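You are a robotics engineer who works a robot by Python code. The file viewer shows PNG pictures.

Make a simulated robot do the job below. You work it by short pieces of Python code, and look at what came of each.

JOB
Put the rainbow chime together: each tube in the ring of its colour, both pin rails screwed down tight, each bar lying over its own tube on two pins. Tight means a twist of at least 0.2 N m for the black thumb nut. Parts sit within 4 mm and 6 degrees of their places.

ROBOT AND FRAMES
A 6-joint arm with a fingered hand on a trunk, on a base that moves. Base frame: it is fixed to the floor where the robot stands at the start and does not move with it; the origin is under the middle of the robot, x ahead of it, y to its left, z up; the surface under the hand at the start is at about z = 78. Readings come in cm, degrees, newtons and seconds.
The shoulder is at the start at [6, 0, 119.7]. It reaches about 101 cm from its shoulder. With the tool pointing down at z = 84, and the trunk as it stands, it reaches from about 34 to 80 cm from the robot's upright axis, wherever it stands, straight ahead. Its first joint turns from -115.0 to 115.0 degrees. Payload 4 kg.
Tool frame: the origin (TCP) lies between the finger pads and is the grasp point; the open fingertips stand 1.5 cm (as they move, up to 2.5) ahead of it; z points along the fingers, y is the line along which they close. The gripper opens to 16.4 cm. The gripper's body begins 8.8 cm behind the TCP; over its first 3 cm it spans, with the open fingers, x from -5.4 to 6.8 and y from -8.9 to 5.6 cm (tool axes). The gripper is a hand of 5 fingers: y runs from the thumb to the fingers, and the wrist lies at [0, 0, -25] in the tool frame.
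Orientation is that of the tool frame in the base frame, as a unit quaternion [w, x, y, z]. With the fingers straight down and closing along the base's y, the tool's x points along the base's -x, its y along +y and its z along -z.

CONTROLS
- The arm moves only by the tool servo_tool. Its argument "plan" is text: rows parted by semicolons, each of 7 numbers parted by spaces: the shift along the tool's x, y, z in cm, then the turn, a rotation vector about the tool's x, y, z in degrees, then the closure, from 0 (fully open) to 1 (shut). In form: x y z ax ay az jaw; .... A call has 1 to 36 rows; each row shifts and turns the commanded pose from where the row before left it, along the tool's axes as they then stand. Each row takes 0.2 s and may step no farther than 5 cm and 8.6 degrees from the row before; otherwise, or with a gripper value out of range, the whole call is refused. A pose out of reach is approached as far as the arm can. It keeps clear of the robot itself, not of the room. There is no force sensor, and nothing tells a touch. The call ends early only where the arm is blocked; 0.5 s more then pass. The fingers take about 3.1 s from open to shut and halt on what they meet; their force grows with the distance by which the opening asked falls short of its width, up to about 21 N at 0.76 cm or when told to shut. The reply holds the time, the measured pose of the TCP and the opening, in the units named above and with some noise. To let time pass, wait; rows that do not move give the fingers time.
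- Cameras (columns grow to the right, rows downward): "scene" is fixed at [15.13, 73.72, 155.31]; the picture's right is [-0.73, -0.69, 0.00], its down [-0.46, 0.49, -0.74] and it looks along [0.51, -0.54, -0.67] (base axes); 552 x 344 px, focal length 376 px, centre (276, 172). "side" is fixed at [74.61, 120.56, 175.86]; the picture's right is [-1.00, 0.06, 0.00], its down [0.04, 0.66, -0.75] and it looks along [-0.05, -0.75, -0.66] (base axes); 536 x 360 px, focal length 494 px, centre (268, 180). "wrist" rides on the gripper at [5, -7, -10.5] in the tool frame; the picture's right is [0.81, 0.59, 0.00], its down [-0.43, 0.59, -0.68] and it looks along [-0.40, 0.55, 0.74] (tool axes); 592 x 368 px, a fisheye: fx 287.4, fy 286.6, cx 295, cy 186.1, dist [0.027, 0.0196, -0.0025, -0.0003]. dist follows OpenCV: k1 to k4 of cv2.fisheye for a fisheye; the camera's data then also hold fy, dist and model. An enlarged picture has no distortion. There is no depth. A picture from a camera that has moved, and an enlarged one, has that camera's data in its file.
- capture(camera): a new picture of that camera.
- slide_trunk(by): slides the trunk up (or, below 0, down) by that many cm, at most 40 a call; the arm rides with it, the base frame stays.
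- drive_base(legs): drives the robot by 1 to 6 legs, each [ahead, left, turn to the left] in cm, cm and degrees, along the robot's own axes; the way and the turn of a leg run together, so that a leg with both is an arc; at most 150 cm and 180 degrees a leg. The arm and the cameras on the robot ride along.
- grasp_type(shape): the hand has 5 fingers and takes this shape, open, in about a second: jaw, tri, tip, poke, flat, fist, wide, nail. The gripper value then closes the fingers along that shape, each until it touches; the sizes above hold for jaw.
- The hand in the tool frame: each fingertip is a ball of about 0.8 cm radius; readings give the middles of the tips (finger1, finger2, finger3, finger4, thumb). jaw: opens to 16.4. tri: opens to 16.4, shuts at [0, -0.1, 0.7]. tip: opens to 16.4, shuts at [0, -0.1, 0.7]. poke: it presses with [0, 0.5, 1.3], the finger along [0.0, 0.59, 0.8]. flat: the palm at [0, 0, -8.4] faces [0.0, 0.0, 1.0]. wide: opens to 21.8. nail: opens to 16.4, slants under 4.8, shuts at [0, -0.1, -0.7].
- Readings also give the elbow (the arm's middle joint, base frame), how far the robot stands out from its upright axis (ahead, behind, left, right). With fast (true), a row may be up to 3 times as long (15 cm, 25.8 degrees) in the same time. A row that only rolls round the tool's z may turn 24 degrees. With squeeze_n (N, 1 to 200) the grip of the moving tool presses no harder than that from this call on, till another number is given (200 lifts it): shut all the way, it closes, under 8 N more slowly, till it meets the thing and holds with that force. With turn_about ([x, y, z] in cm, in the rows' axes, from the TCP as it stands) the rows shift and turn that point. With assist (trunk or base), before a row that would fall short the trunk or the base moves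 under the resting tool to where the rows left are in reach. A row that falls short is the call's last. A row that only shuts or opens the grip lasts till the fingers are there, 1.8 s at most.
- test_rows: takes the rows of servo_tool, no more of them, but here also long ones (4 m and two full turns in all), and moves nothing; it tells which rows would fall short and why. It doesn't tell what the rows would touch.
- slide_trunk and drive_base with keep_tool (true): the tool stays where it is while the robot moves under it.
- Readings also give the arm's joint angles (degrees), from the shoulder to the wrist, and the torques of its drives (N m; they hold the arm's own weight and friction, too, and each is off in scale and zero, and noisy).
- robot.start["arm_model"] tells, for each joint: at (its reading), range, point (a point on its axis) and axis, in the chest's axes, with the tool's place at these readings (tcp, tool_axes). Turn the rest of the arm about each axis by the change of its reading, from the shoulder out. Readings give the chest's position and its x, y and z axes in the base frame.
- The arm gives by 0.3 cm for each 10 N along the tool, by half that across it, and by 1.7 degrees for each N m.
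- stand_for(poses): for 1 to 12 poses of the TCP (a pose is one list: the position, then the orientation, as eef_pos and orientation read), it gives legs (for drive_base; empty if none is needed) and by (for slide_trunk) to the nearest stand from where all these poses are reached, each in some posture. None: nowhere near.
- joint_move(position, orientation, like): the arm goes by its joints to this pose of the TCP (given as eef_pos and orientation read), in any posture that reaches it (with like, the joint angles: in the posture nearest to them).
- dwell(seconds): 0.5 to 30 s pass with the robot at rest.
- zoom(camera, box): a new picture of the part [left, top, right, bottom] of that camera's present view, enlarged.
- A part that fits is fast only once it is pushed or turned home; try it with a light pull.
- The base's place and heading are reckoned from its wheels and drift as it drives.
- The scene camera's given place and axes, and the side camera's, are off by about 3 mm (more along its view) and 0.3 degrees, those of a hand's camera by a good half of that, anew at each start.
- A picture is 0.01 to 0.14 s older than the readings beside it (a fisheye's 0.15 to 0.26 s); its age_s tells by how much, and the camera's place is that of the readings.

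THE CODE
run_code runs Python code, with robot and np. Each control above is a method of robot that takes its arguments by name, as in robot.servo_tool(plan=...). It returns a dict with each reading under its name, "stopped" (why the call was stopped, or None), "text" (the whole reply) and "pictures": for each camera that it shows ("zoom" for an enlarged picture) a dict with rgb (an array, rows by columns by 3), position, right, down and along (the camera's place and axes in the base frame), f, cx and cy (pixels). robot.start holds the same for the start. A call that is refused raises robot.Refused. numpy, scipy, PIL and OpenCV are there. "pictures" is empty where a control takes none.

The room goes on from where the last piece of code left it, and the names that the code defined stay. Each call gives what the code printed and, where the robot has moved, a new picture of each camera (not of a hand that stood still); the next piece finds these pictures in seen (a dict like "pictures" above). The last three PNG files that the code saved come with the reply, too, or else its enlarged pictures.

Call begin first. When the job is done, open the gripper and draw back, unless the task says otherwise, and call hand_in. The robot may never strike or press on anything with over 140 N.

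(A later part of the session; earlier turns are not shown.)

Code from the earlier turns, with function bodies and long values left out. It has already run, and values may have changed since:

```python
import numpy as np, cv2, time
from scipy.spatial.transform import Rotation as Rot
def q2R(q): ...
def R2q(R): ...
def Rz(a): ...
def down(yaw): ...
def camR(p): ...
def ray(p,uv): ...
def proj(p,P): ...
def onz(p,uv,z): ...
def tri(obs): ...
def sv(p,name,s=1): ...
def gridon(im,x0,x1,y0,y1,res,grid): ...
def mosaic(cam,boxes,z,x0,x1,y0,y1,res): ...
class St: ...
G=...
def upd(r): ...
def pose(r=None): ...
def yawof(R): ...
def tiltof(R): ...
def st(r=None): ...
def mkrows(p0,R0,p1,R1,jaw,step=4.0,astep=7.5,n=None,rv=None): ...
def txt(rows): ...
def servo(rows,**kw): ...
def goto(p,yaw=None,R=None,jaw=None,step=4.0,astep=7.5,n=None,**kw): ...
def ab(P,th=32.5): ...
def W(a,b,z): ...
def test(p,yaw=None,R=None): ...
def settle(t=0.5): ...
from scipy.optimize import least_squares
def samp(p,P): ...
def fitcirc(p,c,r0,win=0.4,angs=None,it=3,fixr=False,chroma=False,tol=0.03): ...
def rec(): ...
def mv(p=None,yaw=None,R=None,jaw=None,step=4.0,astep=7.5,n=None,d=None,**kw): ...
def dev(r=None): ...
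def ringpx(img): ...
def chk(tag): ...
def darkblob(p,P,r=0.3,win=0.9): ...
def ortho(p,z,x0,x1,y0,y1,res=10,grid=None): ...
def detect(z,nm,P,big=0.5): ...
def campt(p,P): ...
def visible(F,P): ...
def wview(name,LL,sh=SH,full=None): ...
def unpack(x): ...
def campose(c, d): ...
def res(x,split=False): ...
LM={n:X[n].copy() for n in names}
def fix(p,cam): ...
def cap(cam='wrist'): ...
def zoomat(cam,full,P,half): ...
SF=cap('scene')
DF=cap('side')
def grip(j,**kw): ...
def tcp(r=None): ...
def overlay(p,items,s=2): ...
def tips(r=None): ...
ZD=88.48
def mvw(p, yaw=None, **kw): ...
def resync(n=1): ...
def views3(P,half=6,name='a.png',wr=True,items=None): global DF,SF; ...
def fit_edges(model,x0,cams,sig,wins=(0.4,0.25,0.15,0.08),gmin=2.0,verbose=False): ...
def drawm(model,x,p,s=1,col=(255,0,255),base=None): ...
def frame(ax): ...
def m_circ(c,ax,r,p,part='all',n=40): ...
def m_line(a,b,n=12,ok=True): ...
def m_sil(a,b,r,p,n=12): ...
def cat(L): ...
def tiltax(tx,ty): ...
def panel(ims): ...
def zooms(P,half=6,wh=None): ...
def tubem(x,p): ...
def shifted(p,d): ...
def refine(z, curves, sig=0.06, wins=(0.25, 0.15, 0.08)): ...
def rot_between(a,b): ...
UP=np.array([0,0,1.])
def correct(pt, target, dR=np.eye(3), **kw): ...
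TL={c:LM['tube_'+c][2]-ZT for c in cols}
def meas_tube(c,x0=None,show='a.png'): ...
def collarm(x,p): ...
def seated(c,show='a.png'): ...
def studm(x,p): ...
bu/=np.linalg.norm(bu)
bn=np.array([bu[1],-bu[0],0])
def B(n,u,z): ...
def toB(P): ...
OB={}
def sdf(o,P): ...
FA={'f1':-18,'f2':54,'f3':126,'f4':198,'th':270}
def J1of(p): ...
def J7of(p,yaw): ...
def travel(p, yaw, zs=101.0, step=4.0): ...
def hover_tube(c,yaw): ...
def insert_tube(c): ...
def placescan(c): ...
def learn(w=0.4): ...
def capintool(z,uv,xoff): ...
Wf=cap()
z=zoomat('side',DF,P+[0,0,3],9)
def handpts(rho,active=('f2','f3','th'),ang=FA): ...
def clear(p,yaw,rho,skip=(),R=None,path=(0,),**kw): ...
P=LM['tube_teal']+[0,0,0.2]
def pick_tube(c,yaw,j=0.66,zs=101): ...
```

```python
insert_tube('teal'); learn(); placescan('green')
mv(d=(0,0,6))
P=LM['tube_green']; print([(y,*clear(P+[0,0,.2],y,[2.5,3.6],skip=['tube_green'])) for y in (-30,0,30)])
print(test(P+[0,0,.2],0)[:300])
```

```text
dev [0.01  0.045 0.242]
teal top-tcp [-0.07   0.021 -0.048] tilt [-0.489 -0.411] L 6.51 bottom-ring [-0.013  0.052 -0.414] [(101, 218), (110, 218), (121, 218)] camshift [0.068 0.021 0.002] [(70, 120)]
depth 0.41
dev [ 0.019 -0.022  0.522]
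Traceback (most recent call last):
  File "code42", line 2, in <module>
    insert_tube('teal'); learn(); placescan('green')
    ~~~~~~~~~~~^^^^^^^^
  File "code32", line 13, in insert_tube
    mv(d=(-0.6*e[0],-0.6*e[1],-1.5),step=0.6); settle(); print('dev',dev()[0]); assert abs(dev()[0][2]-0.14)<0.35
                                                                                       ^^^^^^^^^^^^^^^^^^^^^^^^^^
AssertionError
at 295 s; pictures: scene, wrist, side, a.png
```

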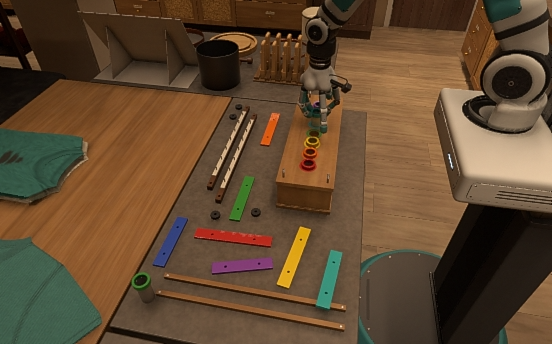

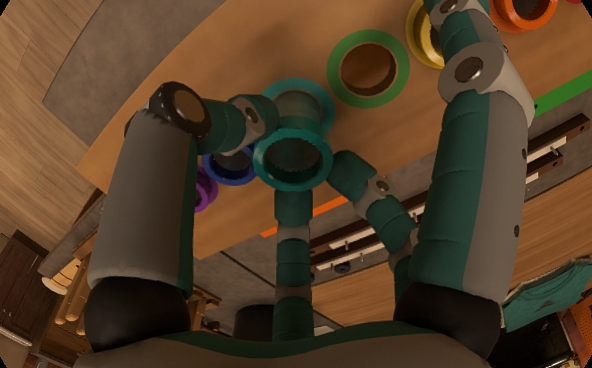

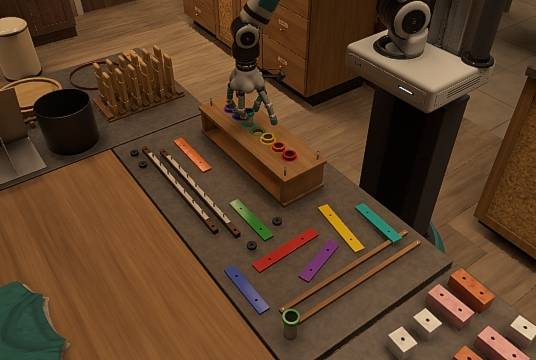

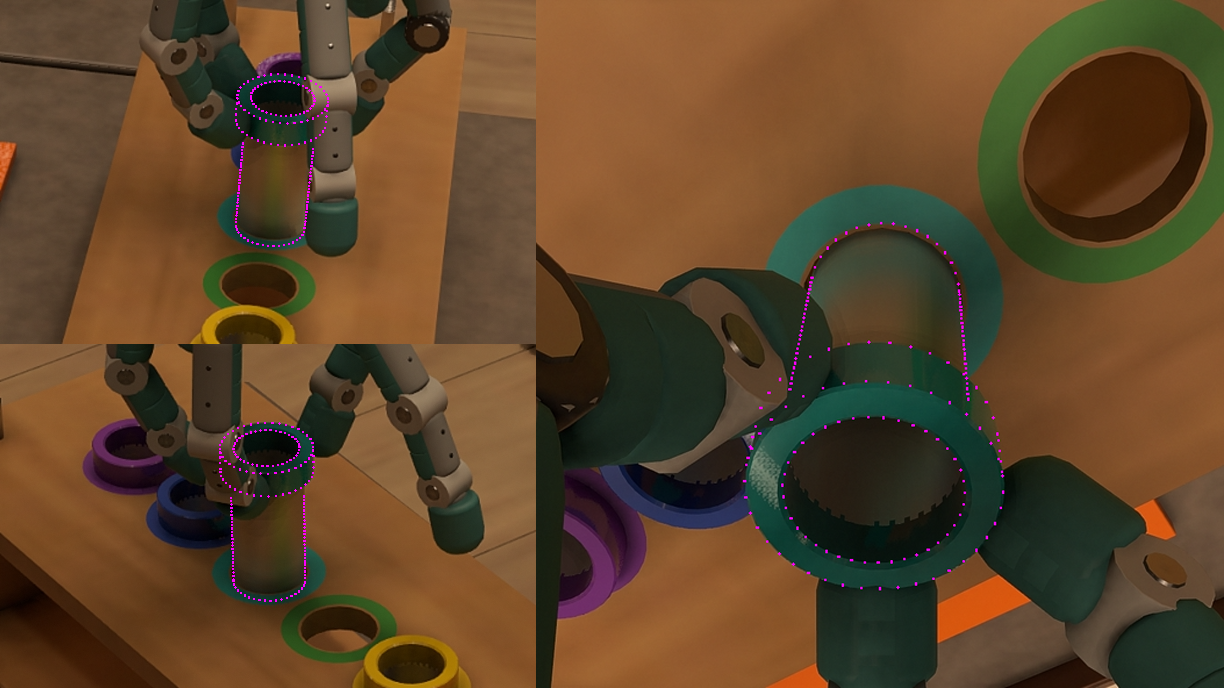

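```python
st(); x,ax,bot=meas_tube('teal',show=None)
def finish_tube(c,zf=90.15):
    rc=LM['ring_'+c]
    mv(d=(0,0,zf-(G.TR@(G.cp+G.off)+G.Tp)[2]),step=0.8); settle(); print('dev',dev()[0],tcp()[0])
    grip(0.69); settle(); mv(d=(0,0,6),step=1.5); settle()
    OB['tube_'+c]=('cyl',rc[:2],1.9,ZD,ZD+1.1)
    return seated(c)
def insert_tube(c):
    rc=LM['ring_'+c]; Ln=TL[c]; x,ax,bot=G.held
    for k in range(5):
        e=bot-rc
        mv(d=(-0.65*e[0],-0.65*e[1],-0.35-e[2]),n=3); settle(); print('dev',dev()[0])
        x,ax,bot=meas_tube(c,[*(rc+[0,0,Ln-0.3]),0,0])
        depth=ZD-(x[2]-Ln); print('depth %.2f'%depth)
        if depth>0.19 and np.hypot(x[3],x[4])<2.5: break
        mv(d=(0,0,0.8),n=2); settle(); x,ax,bot=meas_tube(c,[*(rc+[0,0,Ln+0.45]),0,0])
    else: raise RuntimeError('did not enter')
    e=x[:2]-rc[:2]
    mv(d=(-0.6*e[0],-0.6*e[1],-1.5),step=0.6); settle(); print('dev',dev()[0]); assert abs(dev()[0][2]-G.off[2])<0.45
    return finish_tube(c)
if x[2]-TL['teal']<ZD-1.3:
    finish_tube('teal'); learn(); placescan('green')
    mv(d=(0,0,6))
    P=LM['tube_green']; print([(y,*clear(P+[0,0,.2],y,[2.5,3.6],skip=['tube_green'])) for y in (-30,0,30)])
    print(test(P+[0,0,.2],0)[:300])
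```

```text
t 294.7 pos [72.82 -4.26 93.4 ] yaw -56.62 tilt 0.83 w 3.34 J [24.9, 26.4, 0.0, 119.3, -1.5, 34.6, -23.4] T [-0.35, -17.24, -0.12, -6.13, -0.08, 0.13, 0.08] 
teal top-tcp [-0.251  0.042  0.142] tilt [-2.934 -0.297] L 6.48 bottom-ring [ 0.132 -0.01  -1.409] [(55, 218), (52, 218), (82, 218)] camshift [-0.033 -0.034 -0.029] [(71, 120)]
dev [-0.031  0.038  0.331] [72.77 -4.2  90.16]
teal seated: top-ring [-0.06  -0.002  1.115] [-0.326 -0.39   1.449] [(94, 128), (100, 128), (75, 128)]
green place -87:-0.75 -82:-0.88 -77:-0.88 -72:-0.88 -67:-0.88 -62:-0.63 -57:0.16 -52:-0.6 -47:-0.88 -42:-0.88 -37:-0.88 -32:-0.88 -27:-0.78 -22:-0.92
[(-30, 15.85, 'f4', 'nut1'), (0, 20.73, 'th', 'nut1'), (30, 20.63, 'th', 'nut1')]
would fall short: row 1 (row 1: the arm is stretched; short by 7.9 cm and 6.0 degrees; no clear posture reaches the last pose from here; it does with the base 20.0 cm ahead and 0.0 to the left; with assist the robot looks for a place from which the rows are in reach)
fingertips at the last pose, as
at 301 s; pictures: scene, wrist, side, a.png
```

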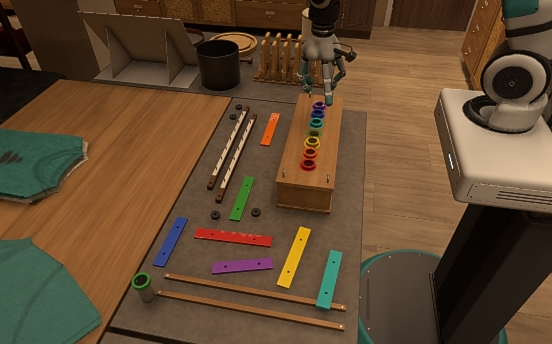

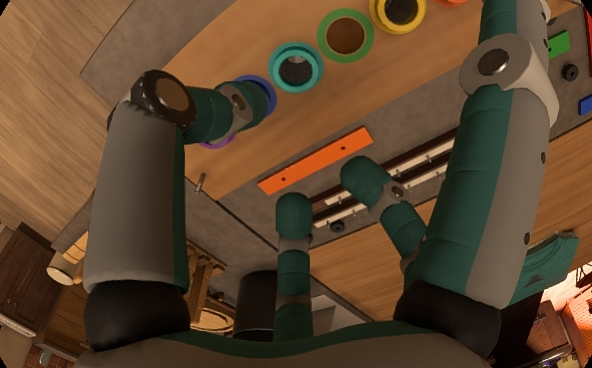

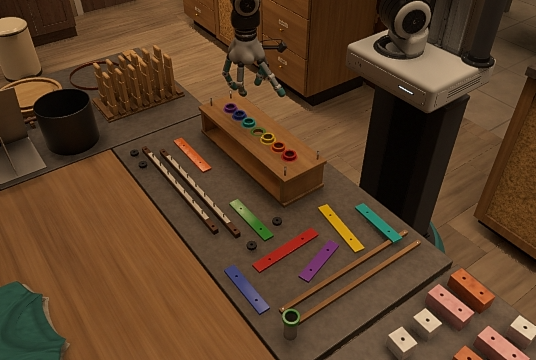

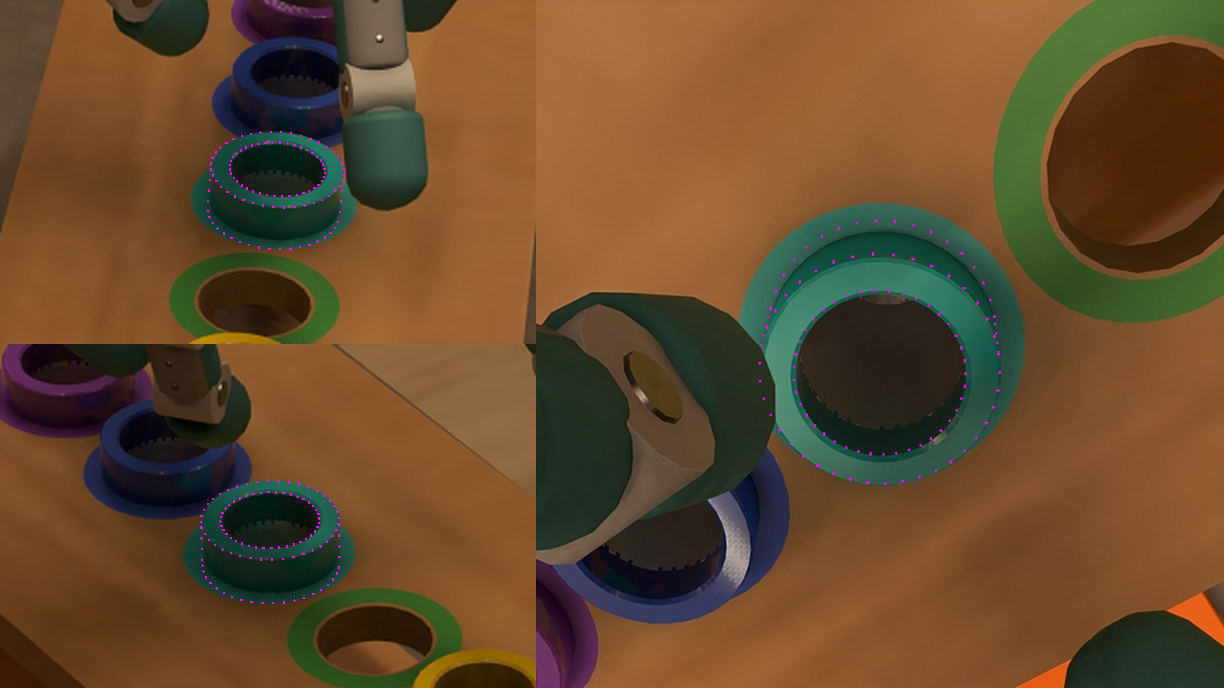

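```python
def drive(ahead,left,turn=0):
    r0=G.last['robot x, y, heading']
    r=upd(robot.drive_base(legs=[[ahead,left,turn]])); print('stopped',r['stopped'],r['robot x, y, heading'])
    settle(); p,R=pose(); G.cp=p-G.off; G.cR=R
    x,y,h=G.last['robot x, y, heading']; print('base at',ab(G.TR@np.array([x,y,0])+G.Tp))
def register(poses,marks):
    ob=[]
    for (a,b,z,y) in poses:
        mvw(W(a,b,z),yaw=y); settle(); learn(0.35); F=cap(); s=''
        for nm in marks:
            P=LM[nm]
            if not visible(F,P): continue
            zz=zoomat('wrist',F,P,4); c,r,ok=detect(zz,nm,P,0.6)
            if ok: ob.append((zz['position'],(c-zz['position'])/np.linalg.norm(c-zz['position']),P,nm)); s+=' %s(%.2f %.2f)'%(nm,*(c-P)[:2])
        print(s)
    c0=W(65,-20,0)
    def f(x):
        R=Rz(x[3]); return np.concatenate([np.cross(P-(R@(o-c0)+c0+x[:3]),R@d) for o,d,P,_ in ob])
    s=least_squares(f,np.zeros(4),loss='cauchy',f_scale=0.1); x=s.x
    print('delta',x,'median res',np.median(np.linalg.norm(f(x).reshape(-1,3),axis=1)),len(ob))
    R=Rz(x[3]); G.TR=R@G.TR; G.Tp=R@(G.Tp-c0)+c0+x[:3]
mvw(W(62,-25,104),yaw=0)
drive(7.5,5)
marks=[n for n in LM if n.startswith('bar') and 'teal' not in n]+['ring_green']
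register([(66,-25,102,-30),(70,-12,100,20),(72,-2,100,-40),(72,-14,102,70)],marks)
print(G.TR,G.Tp,G.off)
```

```text
stopped None [26.93, -5.98, 33.4]
base at [ 19.499 -19.513]
 bar_green0(0.02 0.04) bar_green1(0.02 0.02)
 bar_blue1(-0.12 -0.13) bar_red0(-0.12 -0.11) bar_red1(-0.14 -0.09) bar_purple0(-0.12 -0.09) bar_purple1(-0.14 -0.08) bar_green0(-0.16 -0.13) bar_green1(-0.17 -0.12)
 bar_blue0(-0.07 -0.10) bar_blue1(-0.10 -0.08) bar_red0(-0.09 -0.05) bar_red1(-0.03 -0.05) bar_purple0(-0.02 -0.04)
 bar_red1(0.00 -0.10) bar_purple0(0.01 -0.10) bar_purple1(0.01 -0.09) bar_yellow1(-0.02 -0.09) bar_green0(-0.01 -0.14)
delta [0.065 0.062 0.054 0.009] median res 0.04942734810008931 19
[[ 1. -0.  0.]
 [ 0.  1.  0.]
 [ 0.  0.  1.]] [0.068 0.051 0.054] [0.136 0.101 0.204]
at 316 s; pictures: scene, wrist, side, 819_zoom.png, 820_zoom.png, 821_zoom.png
```

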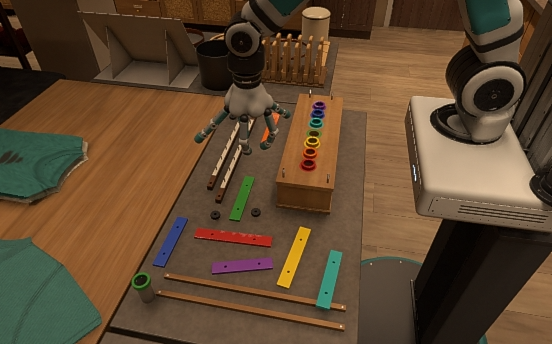

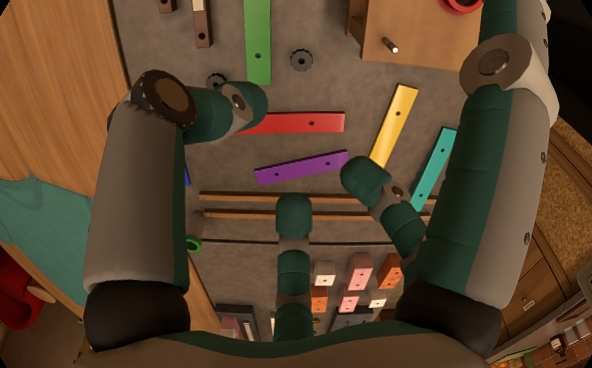

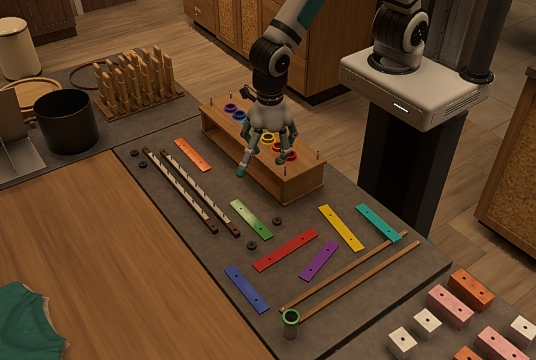

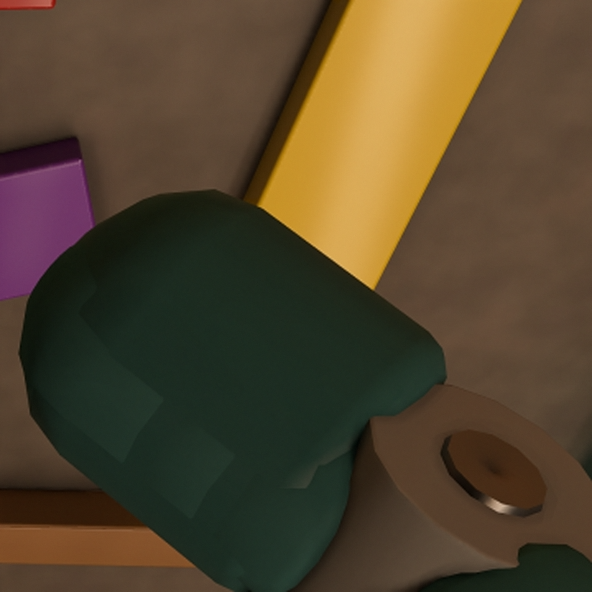

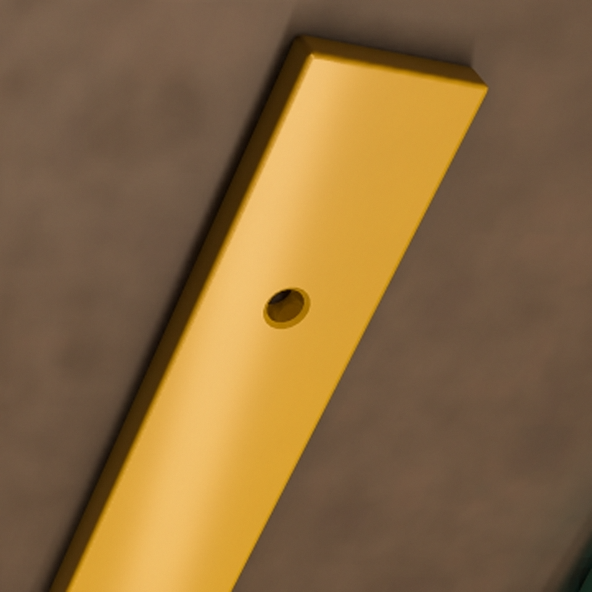

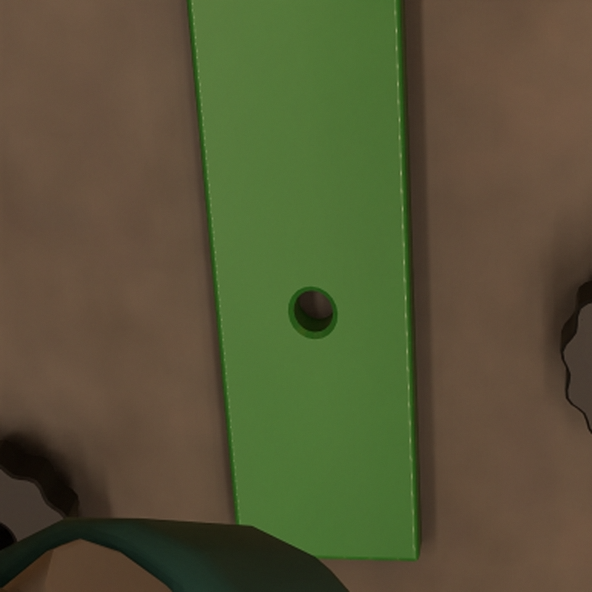

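```python
P=LM['tube_green']; print(test(P+[0,0,.2],-20)[:100])
pick_tube('green',-20); hover_tube('green',-57); learn()
```

```text
every row is in reach
fingertips at the last pose, as now bent (base frame): [[54.0, 62.9, 86.9], [6
seen-expected [ 0.223 -0.1   -0.034] [(91, 128)] dev [0.016 0.195 0.224]
down dev [0.147 0.033 0.348]
width 3.17 [[10.17, -3.32, -0.11], [1.44, 1.96, 0.59], [-1.36, 1.91, 0.65], [-10.37, -3.34, -0.22], [0.07, -2.34, 0.59]]
green top-tcp [-0.123  0.161 -0.283] tilt [0.061 0.169] L 7.08 bottom-ring [-0.039  0.106  2.215] [(130, 218), (127, 218), (135, 218)] camshift [-0.119  0.007 -0.049] [(78, 120)]
green top-tcp [-0.122  0.161 -0.285] tilt [0.072 0.172] L 7.07 bottom-ring [-0.039  0.105  2.216] [(131, 218), (131, 218), (133, 218)] camshift [-0.119  0.006 -0.05 ] [(79, 120)]
green top-tcp [-0.052  0.229 -0.323] tilt [-0.083 -0.07 ] L 7.10 bottom-ring [-0.01   0.024  0.24 ] [(112, 218), (122, 218), (138, 218)] camshift [-0.052 -0.091 -0.016] [(77, 120)]
at 335 s; pictures: scene, wrist, side, a.png
```

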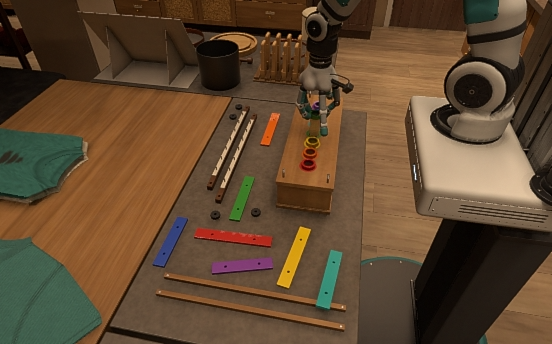

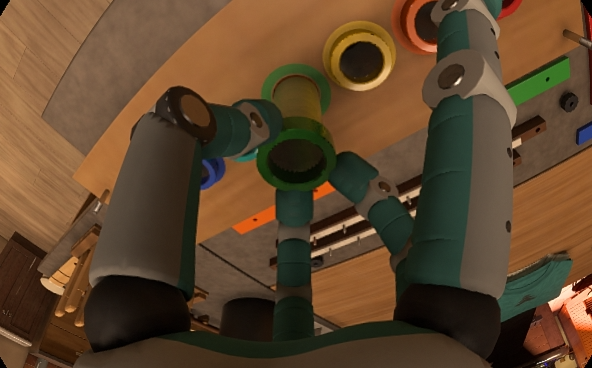

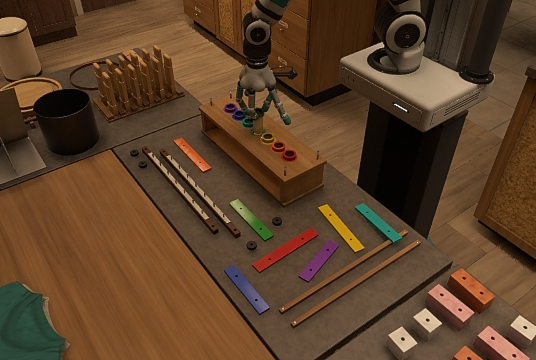

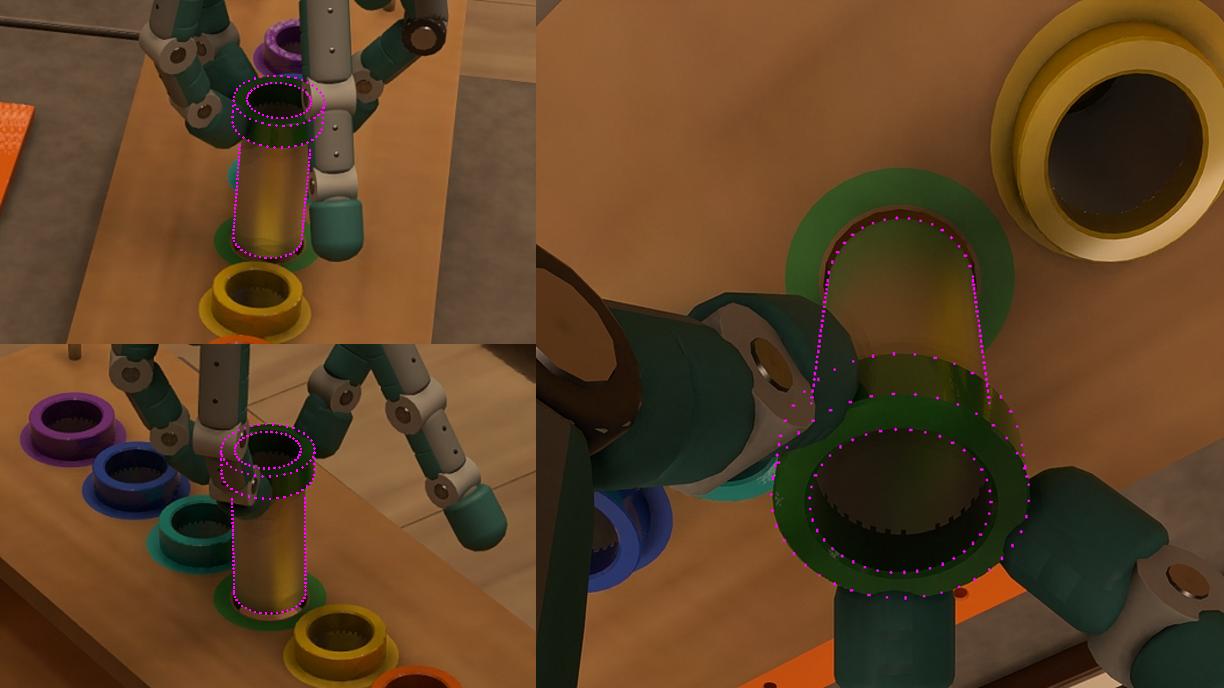

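```python
insert_tube('green'); learn()
mv(d=(0,0,8)); mvw(W(66,-25,104),yaw=-30)
drive(-3.5,-17.5)
marks=[n for n in LM if n.startswith('bar') and 'teal' not in n]
register([(70,-48,100,-30),(70,-22,100,-10),(72,-10,100,20),(74,-45,100,-90),(74,-20,102,50)],marks)
print(G.TR,G.Tp,G.off)
sv(cap(),'b.png')
```

```text
dev [0.053 0.137 0.229]
green top-tcp [ 0.112  0.092 -0.17 ] tilt [ 0.082 -0.346] L 7.08 bottom-ring [ 0.103 -0.009 -0.249] [(107, 218), (111, 218), (128, 218)] camshift [ 0.042 -0.    -0.012] [(75, 120)]
depth 0.31
dev [0.241 0.196 0.349]
dev [0.221 0.086 0.301] [70.128 -0.147 90.204]
green seated: top-ring [0.024 0.057 1.172] [-0.103 -0.67   1.109] [(83, 128), (106, 128), (80, 128)]
stopped None [33.42, -22.08, 33.5]
base at [ 16.406 -36.6  ]
 bar_orange0(-0.08 -0.16)
 bar_green0(0.01 -0.02) bar_green1(-0.01 -0.06)
 bar_blue1(0.22 -0.12) bar_red0(0.19 -0.08) bar_red1(0.16 -0.05) bar_purple0(0.21 -0.02) bar_green0(0.14 -0.06)
 bar_orange0(-0.14 -0.12) bar_orange1(-0.19 -0.13)
 bar_blue0(0.03 -0.13) bar_blue1(0.02 -0.15) bar_red0(-0.01 -0.15) bar_red1(-0.05 -0.15) bar_purple0(-0.03 -0.12) bar_green0(-0.02 -0.20) bar_green1(-0.02 -0.18)
delta [0.04  0.086 0.002 0.198] median res 0.07707393518732694 17
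[[ 1.    -0.004  0.   ]
 [ 0.004  1.     0.   ]
 [ 0.     0.     1.   ]] [ 0.171 -0.089  0.057] [0.108 0.139 0.38 ]
at 363 s; pictures: scene, wrist, side, a.png, b.png
```

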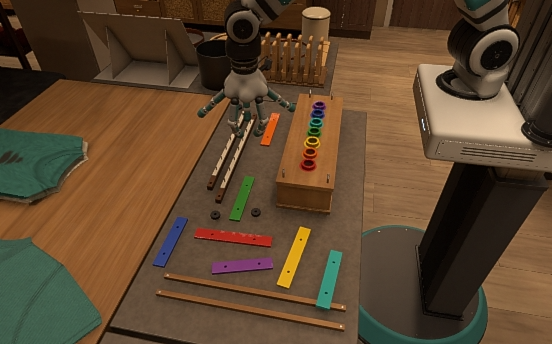

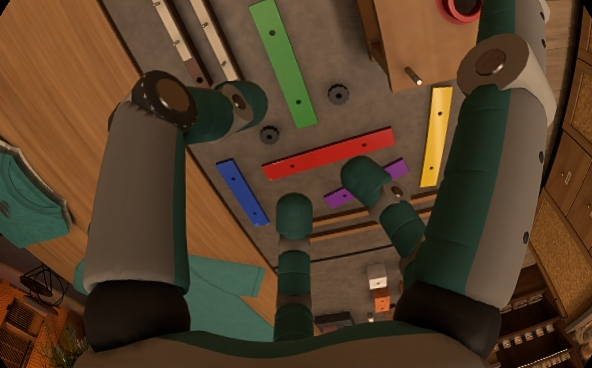

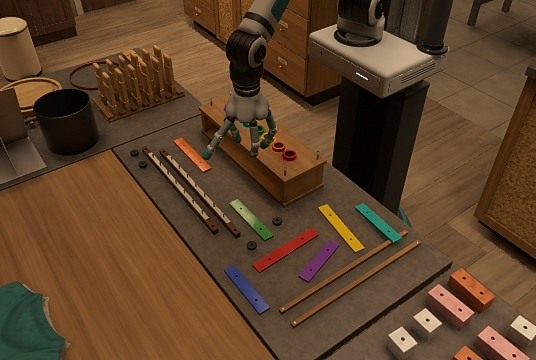

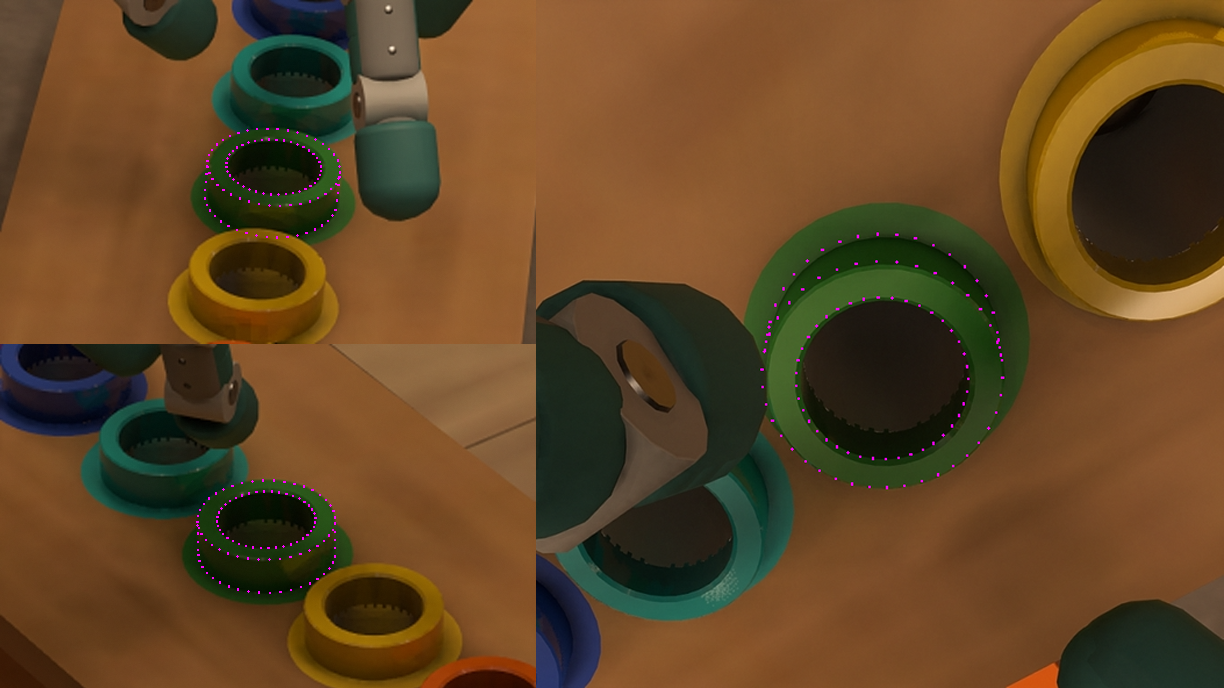

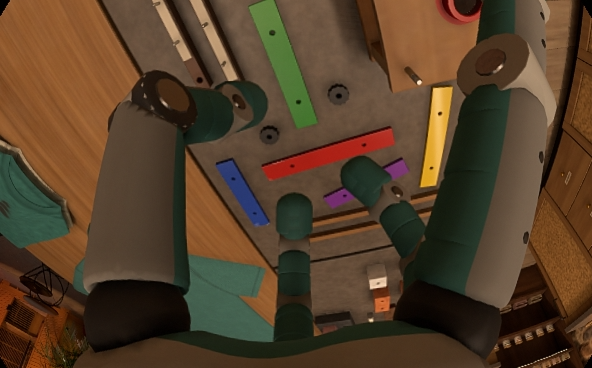

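```python
grip(0.3)
mvw(W(82,-20,90),yaw=-60); settle(); learn(); RA=cap()
za=zoomat('wrist',RA,W(84,-19,79.5),5.5); sv(za,'a.png',1.5)
mvw(W(84,-58,90),yaw=-30); settle(); learn(); RB=cap()
zb=zoomat('wrist',RB,W(86,-60,79.5),6.5); sv(zb,'b.png',1.5)
mvw(W(66,-45,104),yaw=-30); settle(); learn()
ims=[]
for cam,F in (('scene',SF),('side',DF)):
    row=[]
    for b in (-19,-40,-60):
        P=W(84,b,79.6); z=zoomat(cam,F,P,7); row.append(ortho(z,79.6,P[0]-7,P[0]+7,P[1]-7,P[1]+7,32,2))
    ims.append(np.hstack(row))
sv(np.vstack(ims),'c.png')
```

```text
at 375 s; pictures: scene, wrist, side, a.png, b.png, c.png
```

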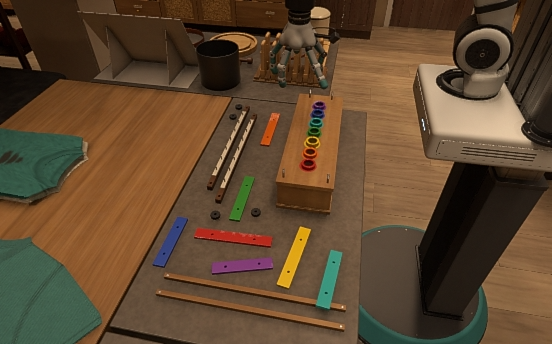

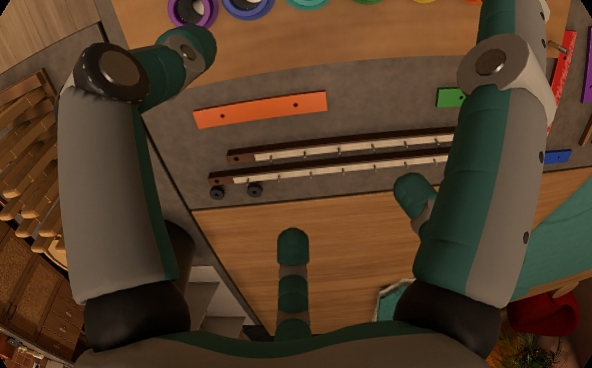

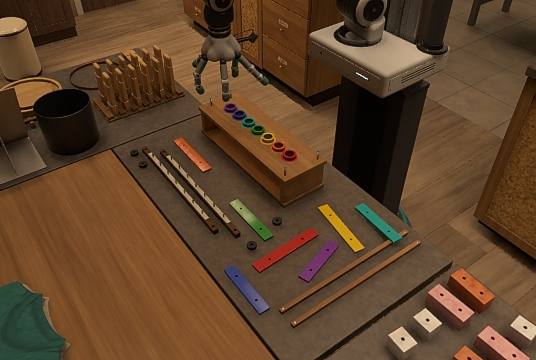

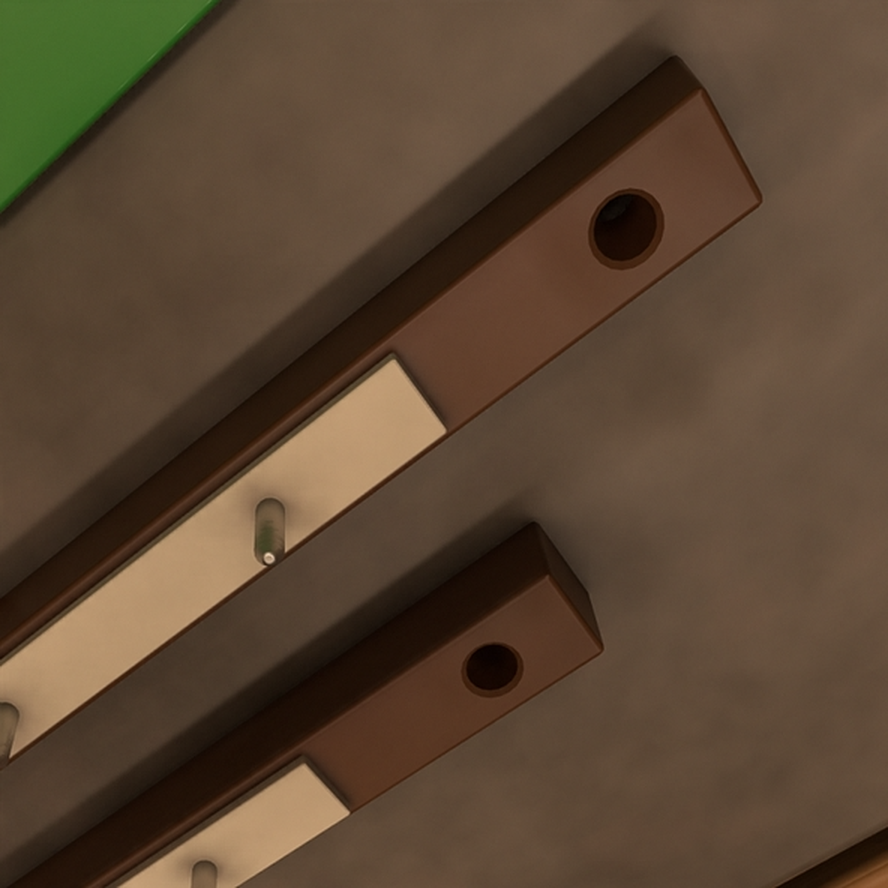

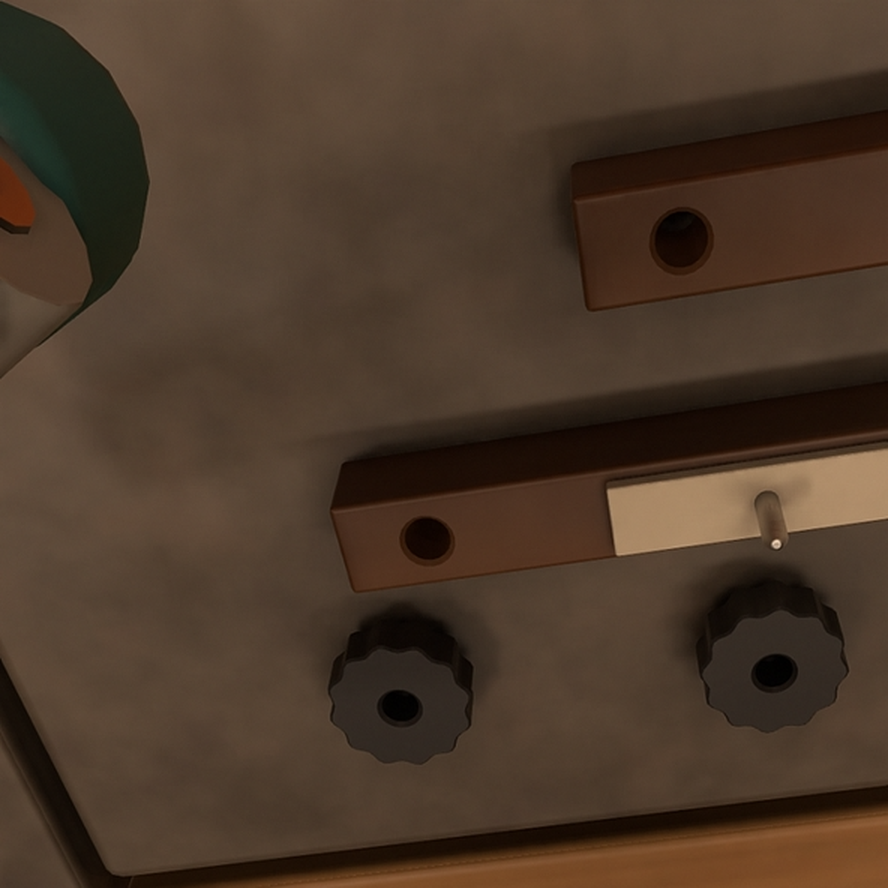

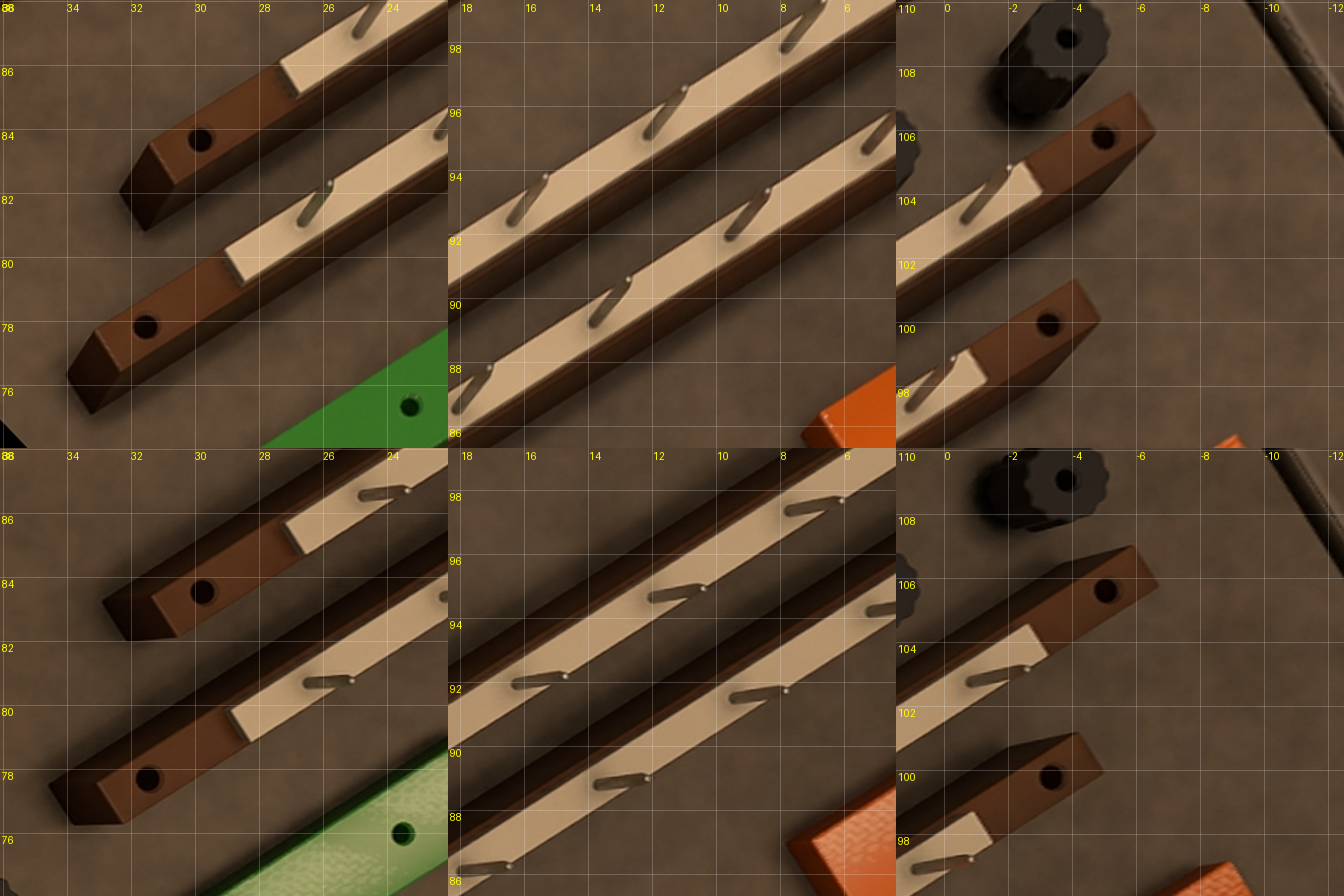

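```python
def Rypr(y,p,r): return Rot.from_euler('ZYX',[y,p,r],degrees=True).as_matrix()
def m_box(c,R,hx,hy,h,p,n=(40,6),bottom=True,xr=None):
    # top face centre c; edges of the top, and bottom edges of the visible sides
    L=[]; v=R.T@(p['position']-c); f=lambda x,y,z:c+R@np.array([x,y,z])
    x0,x1=(-hx,hx) if xr is None else xr
    for s in (1,-1):
        L.append(m_line(f(x0,s*hy,0),f(x1,s*hy,0),n[0])); L.append(m_line(f(s*hx,-hy,0),f(s*hx,hy,0),n[1]))
        if bottom:
            L.append(m_line(f(x0,s*hy,-h),f(x1,s*hy,-h),n[0],s*v[1]>hy)); L.append(m_line(f(s*hx,-hy,-h),f(s*hx,hy,-h),n[1],s*v[0]>hx))
    return cat(L)
def railfull(x,p,pins=True):
    c=x[:3]; R=Rypr(*x[3:6]); Lh,Le,hw,h,Lf,fw,ft,rh,rp,hp=x[6:16]; ax=R[:,2]; L=[]
    L.append(m_box(c+ft*ax,R,Lf,fw,ft,p,(60,5),bottom=False))
    v=R.T@(p['position']-c); f=lambda a,b,z:c+R@np.array([a,b,z])
    for s in (1,-1):
        L.append(m_circ(f(s*Lh,0,0),ax,rh+0.07,p,n=20)); L.append(m_circ(f(s*Lh,0,-0.07),ax,rh,p,n=20))
        L.append(m_line(f(s*Le,-hw,0),f(s*Le,hw,0),6)); L.append(m_line(f(s*Le,-hw,-h),f(s*Le,hw,-h),6,s*v[0]>Le))
        L.append(m_line(f(-Le,s*hw,-h),f(Le,s*hw,-h),60,s*v[1]>hw))
        for t in (1,-1): L.append(m_line(f(t*(Lf+.5),s*hw,0),f(t*Le,s*hw,0),12))
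    if pins:
        for k in range(-3,4):
            b=f(k*5.016,0,ft); L.append(m_sil(b,b+(hp-0.3)*ax,rp,p,5)); L.append(m_circ(b,ax,rp,p,'near',8)); L.append(m_circ(b+hp*ax,ax,0.07,p,'far',6))
    return cat(L)
RDIM=[20.565,22.05,0.75,1.3,17.5,0.6,0.2,0.38,0.17,1.3]
ZS=[zoomat(cam,F,W(84,b,79.6),7) for cam,F in (('scene',SF),('side',DF)) for b in (-19,-33,-47,-60)]
RAIL={}
for k,(A,Bq) in {'near':([77.8,31.6],[99.85,-3.3]),'far':([83.6,29.85],[105.7,-5.0])}.items():
    A=np.array(A);Bq=np.array(Bq); d=A-Bq
    x,q=fit_edges(railfull,[*(A+Bq)/2,79.52,np.degrees(np.arctan2(d[1],d[0])),0,0,*RDIM],ZS,[.2,.2,.2,.5,.01,.01,.1,.1,.1,.1,.1,.1,.05,.02,.03,.2],wins=(0.2,0.15,0.1,0.06))
    print(k,x,q); RAIL[k]=x
sv(np.vstack([np.hstack([drawm(railfull,RAIL['near'],z)[:344,:536] for z in (ZS[0],ZS[4])]),np.hstack([drawm(railfull,RAIL['near'],z)[:344,:536] for z in (ZS[3],ZS[7])])]),'a.png',1.3)
sv(np.hstack([drawm(railfull,RAIL['near'],za),drawm(railfull,RAIL['far'],zb)]),'b.png',1.2)
```

```text
near [ 88.741  14.298  79.83  122.406   0.026  -0.001  20.56   22.009   0.773   1.746  17.524   0.593   0.3     0.357   0.189   1.229] [(165, 570), (167, 570), (209, 570), (107, 570), (164, 570), (193, 570), (221, 570), (133, 570)]
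far [ 94.566  12.593  79.832 122.387   0.011  -0.001  20.565  22.025   0.775   1.741  17.532   0.592   0.299   0.358   0.189   1.233] [(122, 570), (170, 570), (195, 570), (147, 570), (154, 570), (191, 570), (231, 570), (142, 570)]
at 375 s; pictures: a.png, b.png
```

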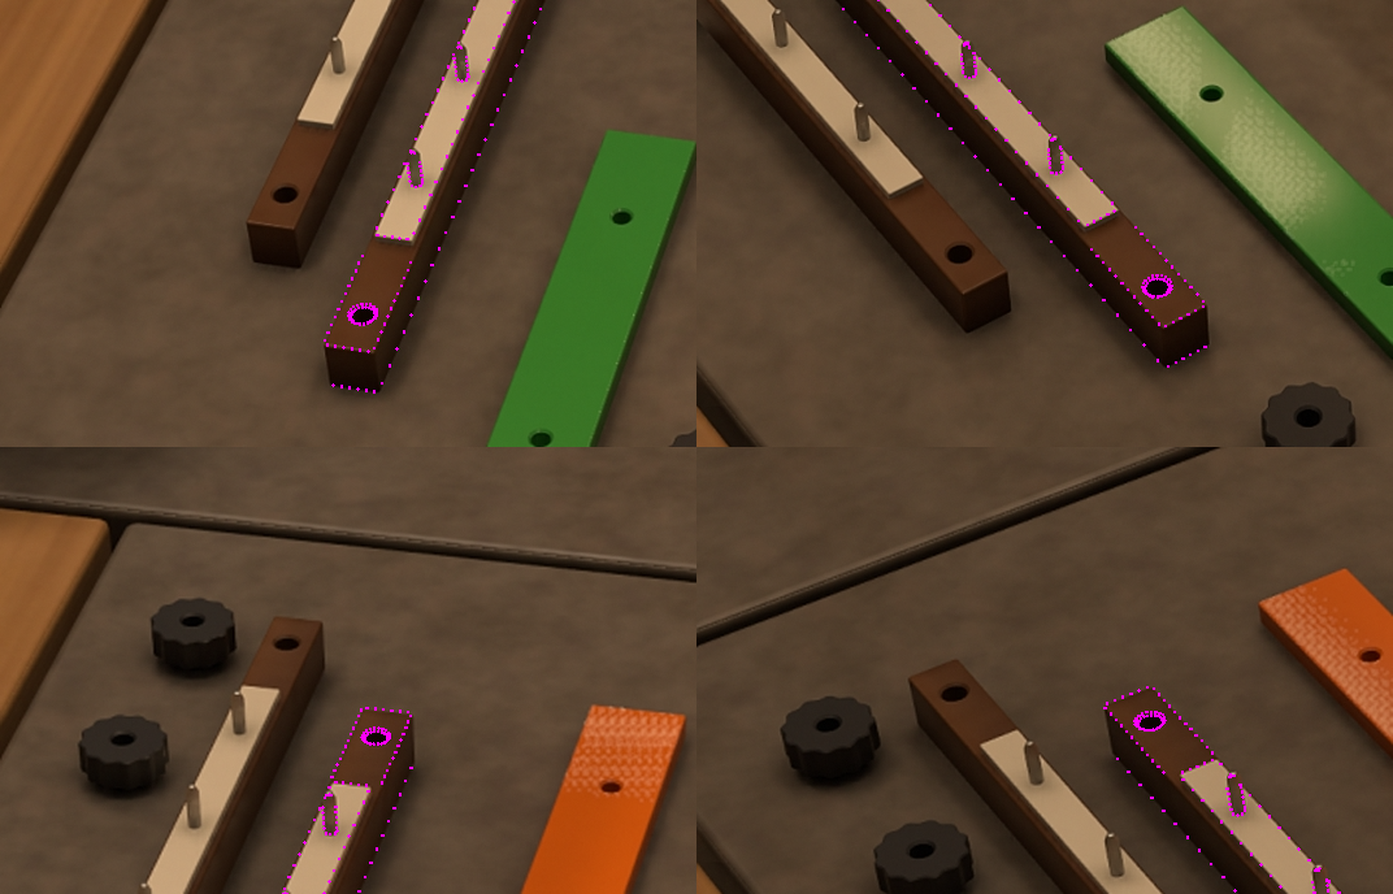

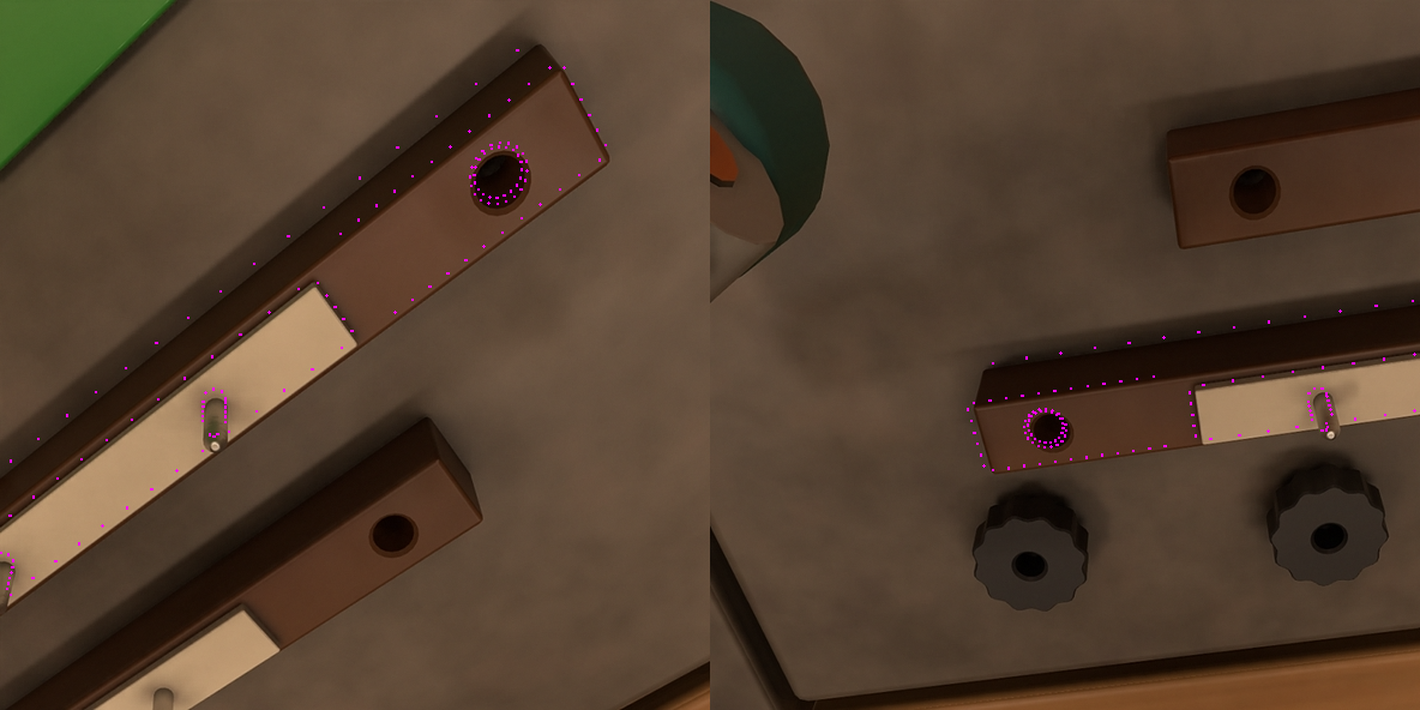

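```python
ZT=78.07
RDIM=[20.562,22.02,0.78,1.76,17.53,0.595,0.3,0.36,0.19,1.23]
def railm(x,p): return railfull([*x[:6],*RDIM],p)
def avg_tips(n=1):
    return np.array(G.last['fingertips'])
grip(0.82); settle(); print(G.last['fingertips'],G.last['gripper_width'])
x=RAIL['near']; c=x[:3].copy(); ry=x[3]-180
ey=down(ry)[:,1]; print(ry,ey)
gp=c+0.2*ey+[0,0,0.05]
travel(gp+[0,0,3.2],ry); settle(); learn(); st(); print(dev())
def wrist_rail(x0,show='a.png',half=5):
    Wf=cap(); z=zoomat('wrist',Wf,x0[:3],half)
    xx,q=fit_edges(railm,x0[:6],[z],[.3,.3,.05,.3,.02,.02],wins=(0.3,0.2,0.1,0.06))
    if show: sv(drawm(railm,xx,z),show)
    return xx,q
xx,q=wrist_rail(x); print(xx-x[:6],q)
print('tips rel. rail',[(Rz(x[3]).T@(t-xx[:3])).round(2) for t in tips()])
```

```text
[[11.33, -3.76, -1.05], [1.45, 1.79, 0.74], [-1.32, 1.78, 0.64], [-10.94, -3.63, -0.71], [-0.06, -2.34, 0.78]] 2.88
-57.59438923175652 [0.844 0.536 0.   ]
t 381.9 pos [89.08 14.15 83.18] yaw -58.05 tilt 0.26 w 2.88 J [0.4, 55.2, 0.0, 84.6, 0.3, 40.0, 0.7] T [-0.45, -24.61, -0.06, -6.57, -0.06, 0.13, 0.08] 
(array([0.299, 0.176, 0.568]), array([ 0.256, -0.01 , -0.252]))
[-0.037  0.048  0.111  0.048  0.003 -0.001] [(92, 570)]
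tips rel. rail [array([11.11,  3.28,  4.38]), array([ 1.21, -2.24,  2.57]), array([-1.56, -2.21,  2.66]), array([-11.24,   3.24,   4.12]), array([-0.28,  1.9 ,  2.51])]
at 382 s; pictures: scene, wrist, side, a.png
```

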